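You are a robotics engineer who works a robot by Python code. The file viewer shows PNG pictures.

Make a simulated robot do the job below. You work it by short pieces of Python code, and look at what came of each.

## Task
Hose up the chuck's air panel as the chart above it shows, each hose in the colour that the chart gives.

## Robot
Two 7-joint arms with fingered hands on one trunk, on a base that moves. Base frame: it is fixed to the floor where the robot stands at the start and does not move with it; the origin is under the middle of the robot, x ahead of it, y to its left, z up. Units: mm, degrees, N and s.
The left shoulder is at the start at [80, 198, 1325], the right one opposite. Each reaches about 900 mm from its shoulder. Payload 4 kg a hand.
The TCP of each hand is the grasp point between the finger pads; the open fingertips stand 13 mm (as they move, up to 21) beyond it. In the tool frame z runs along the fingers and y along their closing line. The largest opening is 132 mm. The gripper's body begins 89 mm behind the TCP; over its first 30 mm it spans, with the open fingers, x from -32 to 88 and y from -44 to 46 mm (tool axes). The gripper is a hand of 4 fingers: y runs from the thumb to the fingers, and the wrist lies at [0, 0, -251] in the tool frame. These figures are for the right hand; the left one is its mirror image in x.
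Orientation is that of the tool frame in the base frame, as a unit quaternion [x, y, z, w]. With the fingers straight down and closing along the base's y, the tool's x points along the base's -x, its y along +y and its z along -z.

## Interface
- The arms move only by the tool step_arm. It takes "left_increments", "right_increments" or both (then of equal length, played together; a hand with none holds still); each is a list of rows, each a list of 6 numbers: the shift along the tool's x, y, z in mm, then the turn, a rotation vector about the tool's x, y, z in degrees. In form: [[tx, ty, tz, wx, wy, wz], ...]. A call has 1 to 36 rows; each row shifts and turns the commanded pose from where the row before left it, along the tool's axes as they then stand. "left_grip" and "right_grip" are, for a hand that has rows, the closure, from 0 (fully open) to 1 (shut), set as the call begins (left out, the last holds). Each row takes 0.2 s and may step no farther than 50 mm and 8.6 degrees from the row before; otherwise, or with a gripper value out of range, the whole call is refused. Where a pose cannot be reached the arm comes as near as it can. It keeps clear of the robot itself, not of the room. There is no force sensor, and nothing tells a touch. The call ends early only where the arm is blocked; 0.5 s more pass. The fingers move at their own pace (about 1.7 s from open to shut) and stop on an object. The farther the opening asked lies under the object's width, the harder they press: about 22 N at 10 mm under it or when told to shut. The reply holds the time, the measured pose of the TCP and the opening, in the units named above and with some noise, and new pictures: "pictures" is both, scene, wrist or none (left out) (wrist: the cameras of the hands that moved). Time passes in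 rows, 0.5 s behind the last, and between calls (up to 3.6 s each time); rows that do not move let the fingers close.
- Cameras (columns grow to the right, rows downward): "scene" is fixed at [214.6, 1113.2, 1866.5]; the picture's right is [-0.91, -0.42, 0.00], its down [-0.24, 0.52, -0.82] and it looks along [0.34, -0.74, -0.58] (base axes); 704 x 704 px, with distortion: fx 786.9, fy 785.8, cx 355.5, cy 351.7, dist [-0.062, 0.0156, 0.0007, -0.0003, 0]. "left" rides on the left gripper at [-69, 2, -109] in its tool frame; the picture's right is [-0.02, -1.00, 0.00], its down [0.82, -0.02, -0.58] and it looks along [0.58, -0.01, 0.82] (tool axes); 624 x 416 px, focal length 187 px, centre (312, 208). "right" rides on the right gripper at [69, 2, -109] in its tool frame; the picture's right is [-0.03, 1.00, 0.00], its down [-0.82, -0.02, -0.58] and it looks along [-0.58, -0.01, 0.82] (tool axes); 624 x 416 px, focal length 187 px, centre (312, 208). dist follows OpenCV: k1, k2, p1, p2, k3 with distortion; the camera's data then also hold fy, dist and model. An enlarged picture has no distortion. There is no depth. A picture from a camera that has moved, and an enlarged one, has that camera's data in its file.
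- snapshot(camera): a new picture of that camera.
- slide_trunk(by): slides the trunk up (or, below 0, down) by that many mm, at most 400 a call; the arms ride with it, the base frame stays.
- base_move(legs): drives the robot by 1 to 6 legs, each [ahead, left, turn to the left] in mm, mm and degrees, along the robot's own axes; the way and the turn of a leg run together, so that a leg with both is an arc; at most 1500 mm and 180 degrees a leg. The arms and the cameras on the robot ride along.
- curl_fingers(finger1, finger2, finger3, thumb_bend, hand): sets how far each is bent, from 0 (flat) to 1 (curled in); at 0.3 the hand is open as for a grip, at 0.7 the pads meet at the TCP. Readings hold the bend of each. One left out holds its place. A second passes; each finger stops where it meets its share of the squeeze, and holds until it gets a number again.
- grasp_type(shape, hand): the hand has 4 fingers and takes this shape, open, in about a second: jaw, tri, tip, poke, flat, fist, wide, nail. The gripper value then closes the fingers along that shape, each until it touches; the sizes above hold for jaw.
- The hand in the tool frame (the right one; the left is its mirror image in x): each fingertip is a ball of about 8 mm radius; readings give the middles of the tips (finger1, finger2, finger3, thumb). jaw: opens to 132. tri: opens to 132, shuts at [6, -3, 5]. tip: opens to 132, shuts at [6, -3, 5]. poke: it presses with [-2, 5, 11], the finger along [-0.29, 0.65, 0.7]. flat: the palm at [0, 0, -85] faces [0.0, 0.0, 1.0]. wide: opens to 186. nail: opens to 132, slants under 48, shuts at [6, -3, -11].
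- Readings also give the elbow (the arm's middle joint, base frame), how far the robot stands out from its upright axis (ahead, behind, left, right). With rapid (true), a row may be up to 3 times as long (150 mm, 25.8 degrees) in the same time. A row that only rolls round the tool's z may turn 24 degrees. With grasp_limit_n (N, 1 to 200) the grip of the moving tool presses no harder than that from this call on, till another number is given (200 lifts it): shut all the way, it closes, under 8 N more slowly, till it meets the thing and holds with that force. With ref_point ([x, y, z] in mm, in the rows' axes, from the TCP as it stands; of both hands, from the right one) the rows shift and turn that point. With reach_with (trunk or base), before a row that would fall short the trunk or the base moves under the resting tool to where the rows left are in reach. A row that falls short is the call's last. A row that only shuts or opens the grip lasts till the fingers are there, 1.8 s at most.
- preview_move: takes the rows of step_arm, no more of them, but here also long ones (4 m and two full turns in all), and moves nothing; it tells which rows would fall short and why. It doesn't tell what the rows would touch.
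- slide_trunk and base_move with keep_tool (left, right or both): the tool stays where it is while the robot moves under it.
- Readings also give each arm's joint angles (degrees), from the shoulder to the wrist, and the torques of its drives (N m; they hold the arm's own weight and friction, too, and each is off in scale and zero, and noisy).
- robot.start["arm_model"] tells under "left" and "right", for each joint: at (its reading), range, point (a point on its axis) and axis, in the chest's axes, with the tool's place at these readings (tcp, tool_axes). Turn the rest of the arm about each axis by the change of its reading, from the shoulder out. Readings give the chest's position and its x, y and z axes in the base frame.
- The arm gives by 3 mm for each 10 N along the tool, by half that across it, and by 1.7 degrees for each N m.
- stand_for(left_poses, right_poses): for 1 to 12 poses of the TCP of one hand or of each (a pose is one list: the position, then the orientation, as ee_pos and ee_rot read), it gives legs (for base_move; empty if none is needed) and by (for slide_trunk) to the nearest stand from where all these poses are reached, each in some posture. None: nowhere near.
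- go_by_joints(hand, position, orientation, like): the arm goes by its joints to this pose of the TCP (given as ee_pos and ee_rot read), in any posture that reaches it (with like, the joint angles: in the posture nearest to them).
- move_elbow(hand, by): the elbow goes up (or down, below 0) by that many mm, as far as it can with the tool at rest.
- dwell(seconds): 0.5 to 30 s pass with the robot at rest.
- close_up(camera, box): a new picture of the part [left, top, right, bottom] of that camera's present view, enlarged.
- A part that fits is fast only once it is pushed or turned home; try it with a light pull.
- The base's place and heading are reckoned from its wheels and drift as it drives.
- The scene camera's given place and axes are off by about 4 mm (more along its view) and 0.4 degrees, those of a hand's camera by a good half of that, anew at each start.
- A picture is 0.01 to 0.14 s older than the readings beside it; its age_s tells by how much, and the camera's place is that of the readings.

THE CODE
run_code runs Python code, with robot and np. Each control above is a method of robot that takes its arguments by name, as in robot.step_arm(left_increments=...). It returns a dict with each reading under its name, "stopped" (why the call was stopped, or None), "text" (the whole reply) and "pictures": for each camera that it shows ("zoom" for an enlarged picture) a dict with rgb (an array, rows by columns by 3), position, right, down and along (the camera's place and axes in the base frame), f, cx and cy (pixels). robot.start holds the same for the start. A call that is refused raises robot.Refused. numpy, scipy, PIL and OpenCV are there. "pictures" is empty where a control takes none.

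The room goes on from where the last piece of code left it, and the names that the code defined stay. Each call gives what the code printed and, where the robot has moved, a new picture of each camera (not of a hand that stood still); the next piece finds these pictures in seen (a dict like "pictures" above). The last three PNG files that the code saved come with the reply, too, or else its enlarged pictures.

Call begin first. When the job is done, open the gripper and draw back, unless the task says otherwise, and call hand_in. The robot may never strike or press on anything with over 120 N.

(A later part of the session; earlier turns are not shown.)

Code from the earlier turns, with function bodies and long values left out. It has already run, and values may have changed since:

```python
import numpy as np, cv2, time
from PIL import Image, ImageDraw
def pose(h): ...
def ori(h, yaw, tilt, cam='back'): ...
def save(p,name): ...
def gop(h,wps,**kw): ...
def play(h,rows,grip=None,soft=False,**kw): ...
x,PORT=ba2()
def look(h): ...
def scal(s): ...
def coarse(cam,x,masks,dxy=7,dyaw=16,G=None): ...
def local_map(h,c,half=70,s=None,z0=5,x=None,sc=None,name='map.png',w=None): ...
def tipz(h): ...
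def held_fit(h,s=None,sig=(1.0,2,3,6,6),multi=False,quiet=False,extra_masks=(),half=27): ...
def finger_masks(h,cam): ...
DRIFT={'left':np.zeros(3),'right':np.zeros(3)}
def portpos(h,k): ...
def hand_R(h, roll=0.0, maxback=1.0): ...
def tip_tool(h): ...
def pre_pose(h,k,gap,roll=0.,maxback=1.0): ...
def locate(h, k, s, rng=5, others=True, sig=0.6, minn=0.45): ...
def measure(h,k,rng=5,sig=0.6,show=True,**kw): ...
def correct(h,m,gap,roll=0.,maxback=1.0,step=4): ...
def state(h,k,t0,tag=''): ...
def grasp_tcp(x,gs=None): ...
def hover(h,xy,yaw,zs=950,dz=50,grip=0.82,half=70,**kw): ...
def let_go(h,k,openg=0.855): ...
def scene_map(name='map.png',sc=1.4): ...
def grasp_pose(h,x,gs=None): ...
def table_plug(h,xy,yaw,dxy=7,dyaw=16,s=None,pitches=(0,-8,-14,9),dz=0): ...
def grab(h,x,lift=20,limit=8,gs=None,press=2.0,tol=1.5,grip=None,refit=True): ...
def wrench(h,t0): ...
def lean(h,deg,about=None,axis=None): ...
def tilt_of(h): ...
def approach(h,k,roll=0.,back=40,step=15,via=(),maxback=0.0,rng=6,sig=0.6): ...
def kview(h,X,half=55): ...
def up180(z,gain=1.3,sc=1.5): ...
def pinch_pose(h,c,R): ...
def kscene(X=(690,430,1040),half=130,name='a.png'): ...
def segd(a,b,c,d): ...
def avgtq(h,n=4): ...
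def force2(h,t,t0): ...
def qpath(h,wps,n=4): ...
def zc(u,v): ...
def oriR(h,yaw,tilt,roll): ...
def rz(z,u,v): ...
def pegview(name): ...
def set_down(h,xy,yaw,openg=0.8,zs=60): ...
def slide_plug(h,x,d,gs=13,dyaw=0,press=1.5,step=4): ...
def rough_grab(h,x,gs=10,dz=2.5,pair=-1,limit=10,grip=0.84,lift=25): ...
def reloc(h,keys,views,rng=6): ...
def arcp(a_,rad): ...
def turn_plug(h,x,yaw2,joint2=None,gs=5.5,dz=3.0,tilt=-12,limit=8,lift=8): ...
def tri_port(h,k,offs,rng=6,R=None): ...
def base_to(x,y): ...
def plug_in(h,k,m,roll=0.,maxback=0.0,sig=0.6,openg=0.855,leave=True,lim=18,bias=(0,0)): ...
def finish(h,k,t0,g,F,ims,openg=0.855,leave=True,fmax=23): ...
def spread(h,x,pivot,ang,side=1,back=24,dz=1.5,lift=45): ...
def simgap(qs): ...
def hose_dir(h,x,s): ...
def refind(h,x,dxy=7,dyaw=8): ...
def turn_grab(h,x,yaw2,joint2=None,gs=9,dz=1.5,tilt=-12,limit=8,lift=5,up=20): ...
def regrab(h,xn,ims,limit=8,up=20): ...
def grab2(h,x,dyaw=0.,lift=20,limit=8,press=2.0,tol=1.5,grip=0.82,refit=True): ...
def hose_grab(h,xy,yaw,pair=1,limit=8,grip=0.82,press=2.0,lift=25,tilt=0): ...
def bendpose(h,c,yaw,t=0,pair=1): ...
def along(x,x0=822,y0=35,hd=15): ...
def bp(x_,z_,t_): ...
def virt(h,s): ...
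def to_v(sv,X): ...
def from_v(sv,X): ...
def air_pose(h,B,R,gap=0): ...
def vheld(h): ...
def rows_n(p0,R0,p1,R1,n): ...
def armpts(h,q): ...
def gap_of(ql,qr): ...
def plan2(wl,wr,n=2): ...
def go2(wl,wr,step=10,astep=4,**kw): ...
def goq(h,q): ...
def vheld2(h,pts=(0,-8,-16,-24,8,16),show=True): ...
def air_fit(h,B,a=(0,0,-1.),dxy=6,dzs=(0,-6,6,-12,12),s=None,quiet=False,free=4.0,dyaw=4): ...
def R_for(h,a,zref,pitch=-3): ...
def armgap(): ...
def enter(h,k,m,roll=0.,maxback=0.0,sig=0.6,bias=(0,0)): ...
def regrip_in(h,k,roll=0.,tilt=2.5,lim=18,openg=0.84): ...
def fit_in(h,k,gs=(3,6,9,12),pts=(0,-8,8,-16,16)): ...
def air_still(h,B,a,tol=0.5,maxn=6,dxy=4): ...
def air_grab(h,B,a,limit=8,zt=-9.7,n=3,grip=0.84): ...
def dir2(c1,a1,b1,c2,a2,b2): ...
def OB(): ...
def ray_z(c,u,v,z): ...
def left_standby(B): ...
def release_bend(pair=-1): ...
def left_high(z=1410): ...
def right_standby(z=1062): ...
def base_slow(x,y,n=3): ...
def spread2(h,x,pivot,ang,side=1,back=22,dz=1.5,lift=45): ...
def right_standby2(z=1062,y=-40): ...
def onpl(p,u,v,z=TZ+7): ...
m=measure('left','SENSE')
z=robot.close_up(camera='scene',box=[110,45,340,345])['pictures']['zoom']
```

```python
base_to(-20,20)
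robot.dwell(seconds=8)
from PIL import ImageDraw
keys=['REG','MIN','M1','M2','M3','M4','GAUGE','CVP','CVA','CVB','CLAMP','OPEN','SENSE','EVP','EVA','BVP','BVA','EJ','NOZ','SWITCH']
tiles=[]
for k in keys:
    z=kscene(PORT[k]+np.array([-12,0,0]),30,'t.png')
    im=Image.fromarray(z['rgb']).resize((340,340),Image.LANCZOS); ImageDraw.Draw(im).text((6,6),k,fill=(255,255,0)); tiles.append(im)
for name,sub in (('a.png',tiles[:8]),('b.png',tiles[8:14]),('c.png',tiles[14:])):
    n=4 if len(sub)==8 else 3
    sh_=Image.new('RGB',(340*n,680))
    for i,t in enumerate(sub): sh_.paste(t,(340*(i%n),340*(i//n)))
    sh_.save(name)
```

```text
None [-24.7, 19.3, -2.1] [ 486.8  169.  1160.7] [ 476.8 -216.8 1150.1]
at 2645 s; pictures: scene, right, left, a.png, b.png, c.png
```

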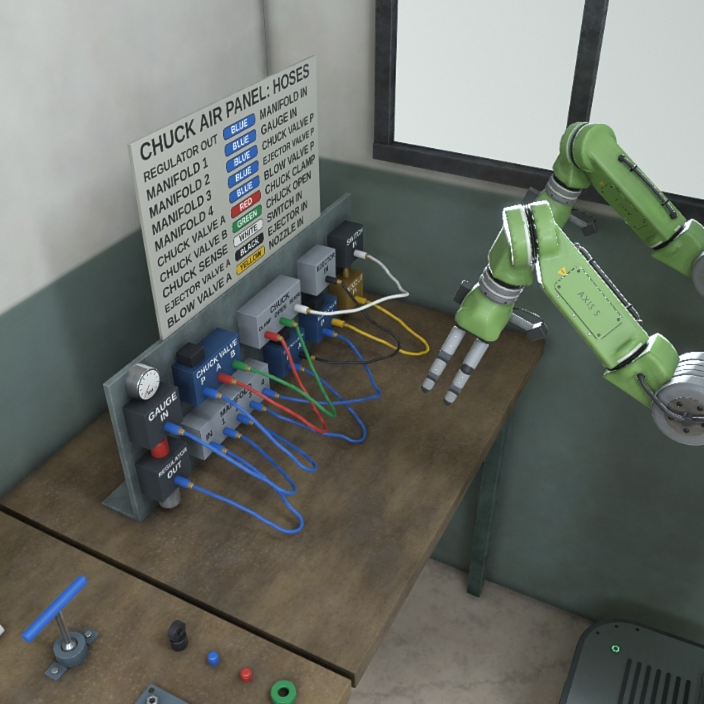

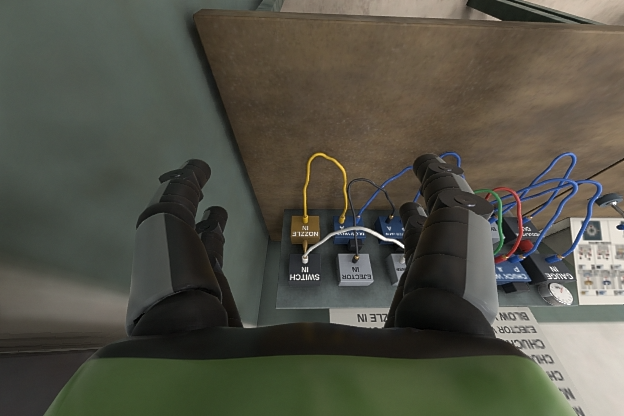

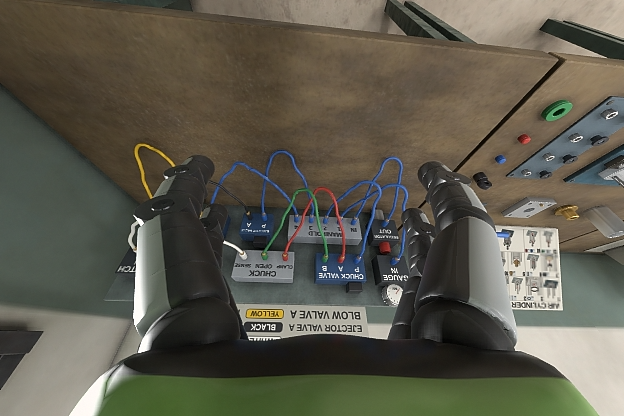

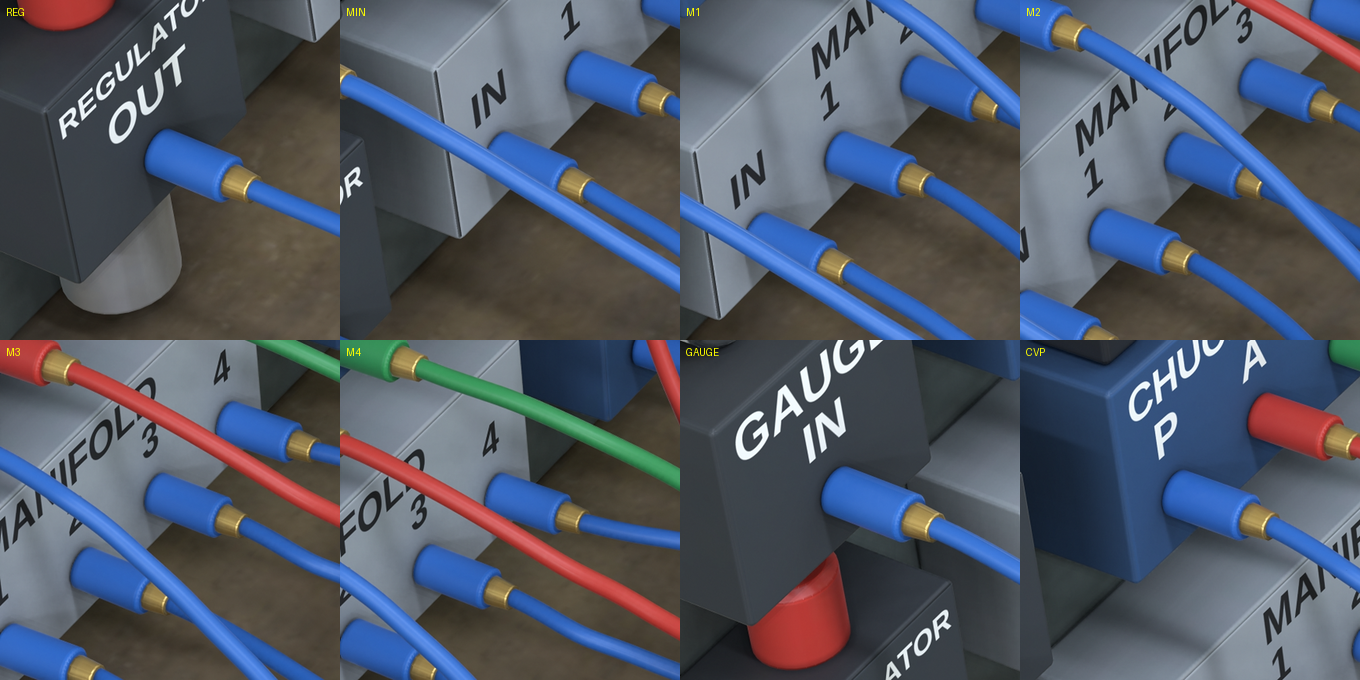

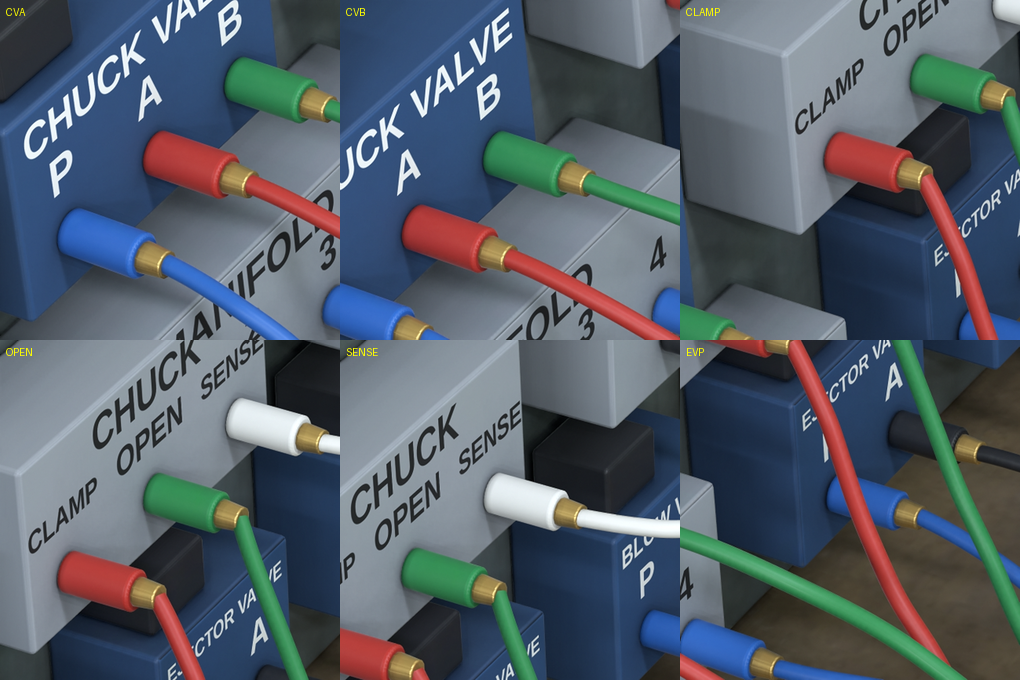

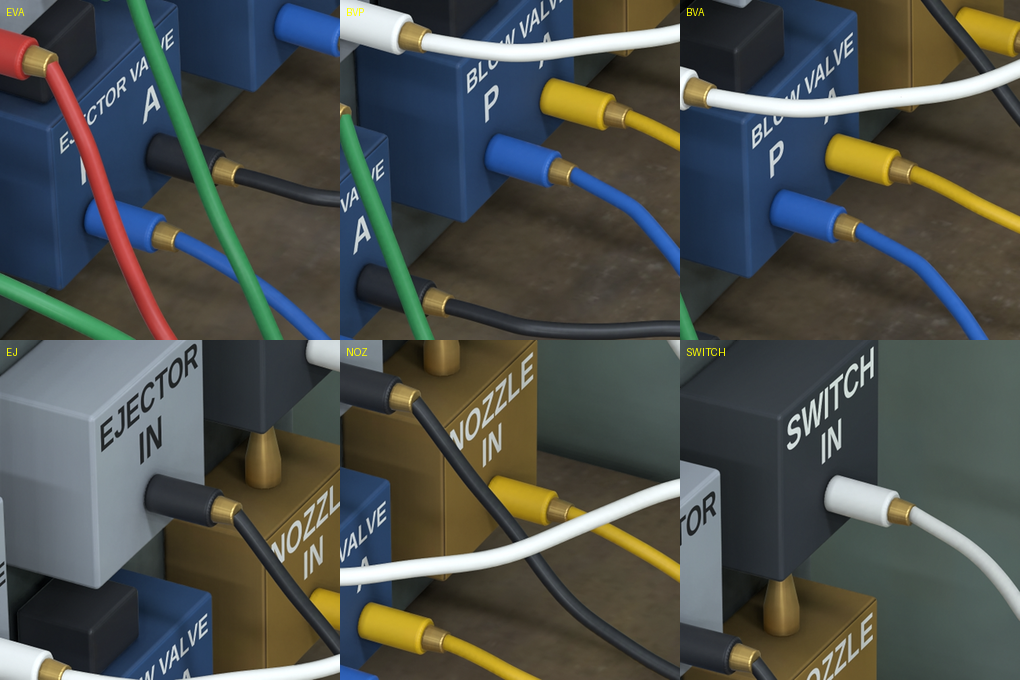

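Request:
hand_in()

```text
Handed in.
```

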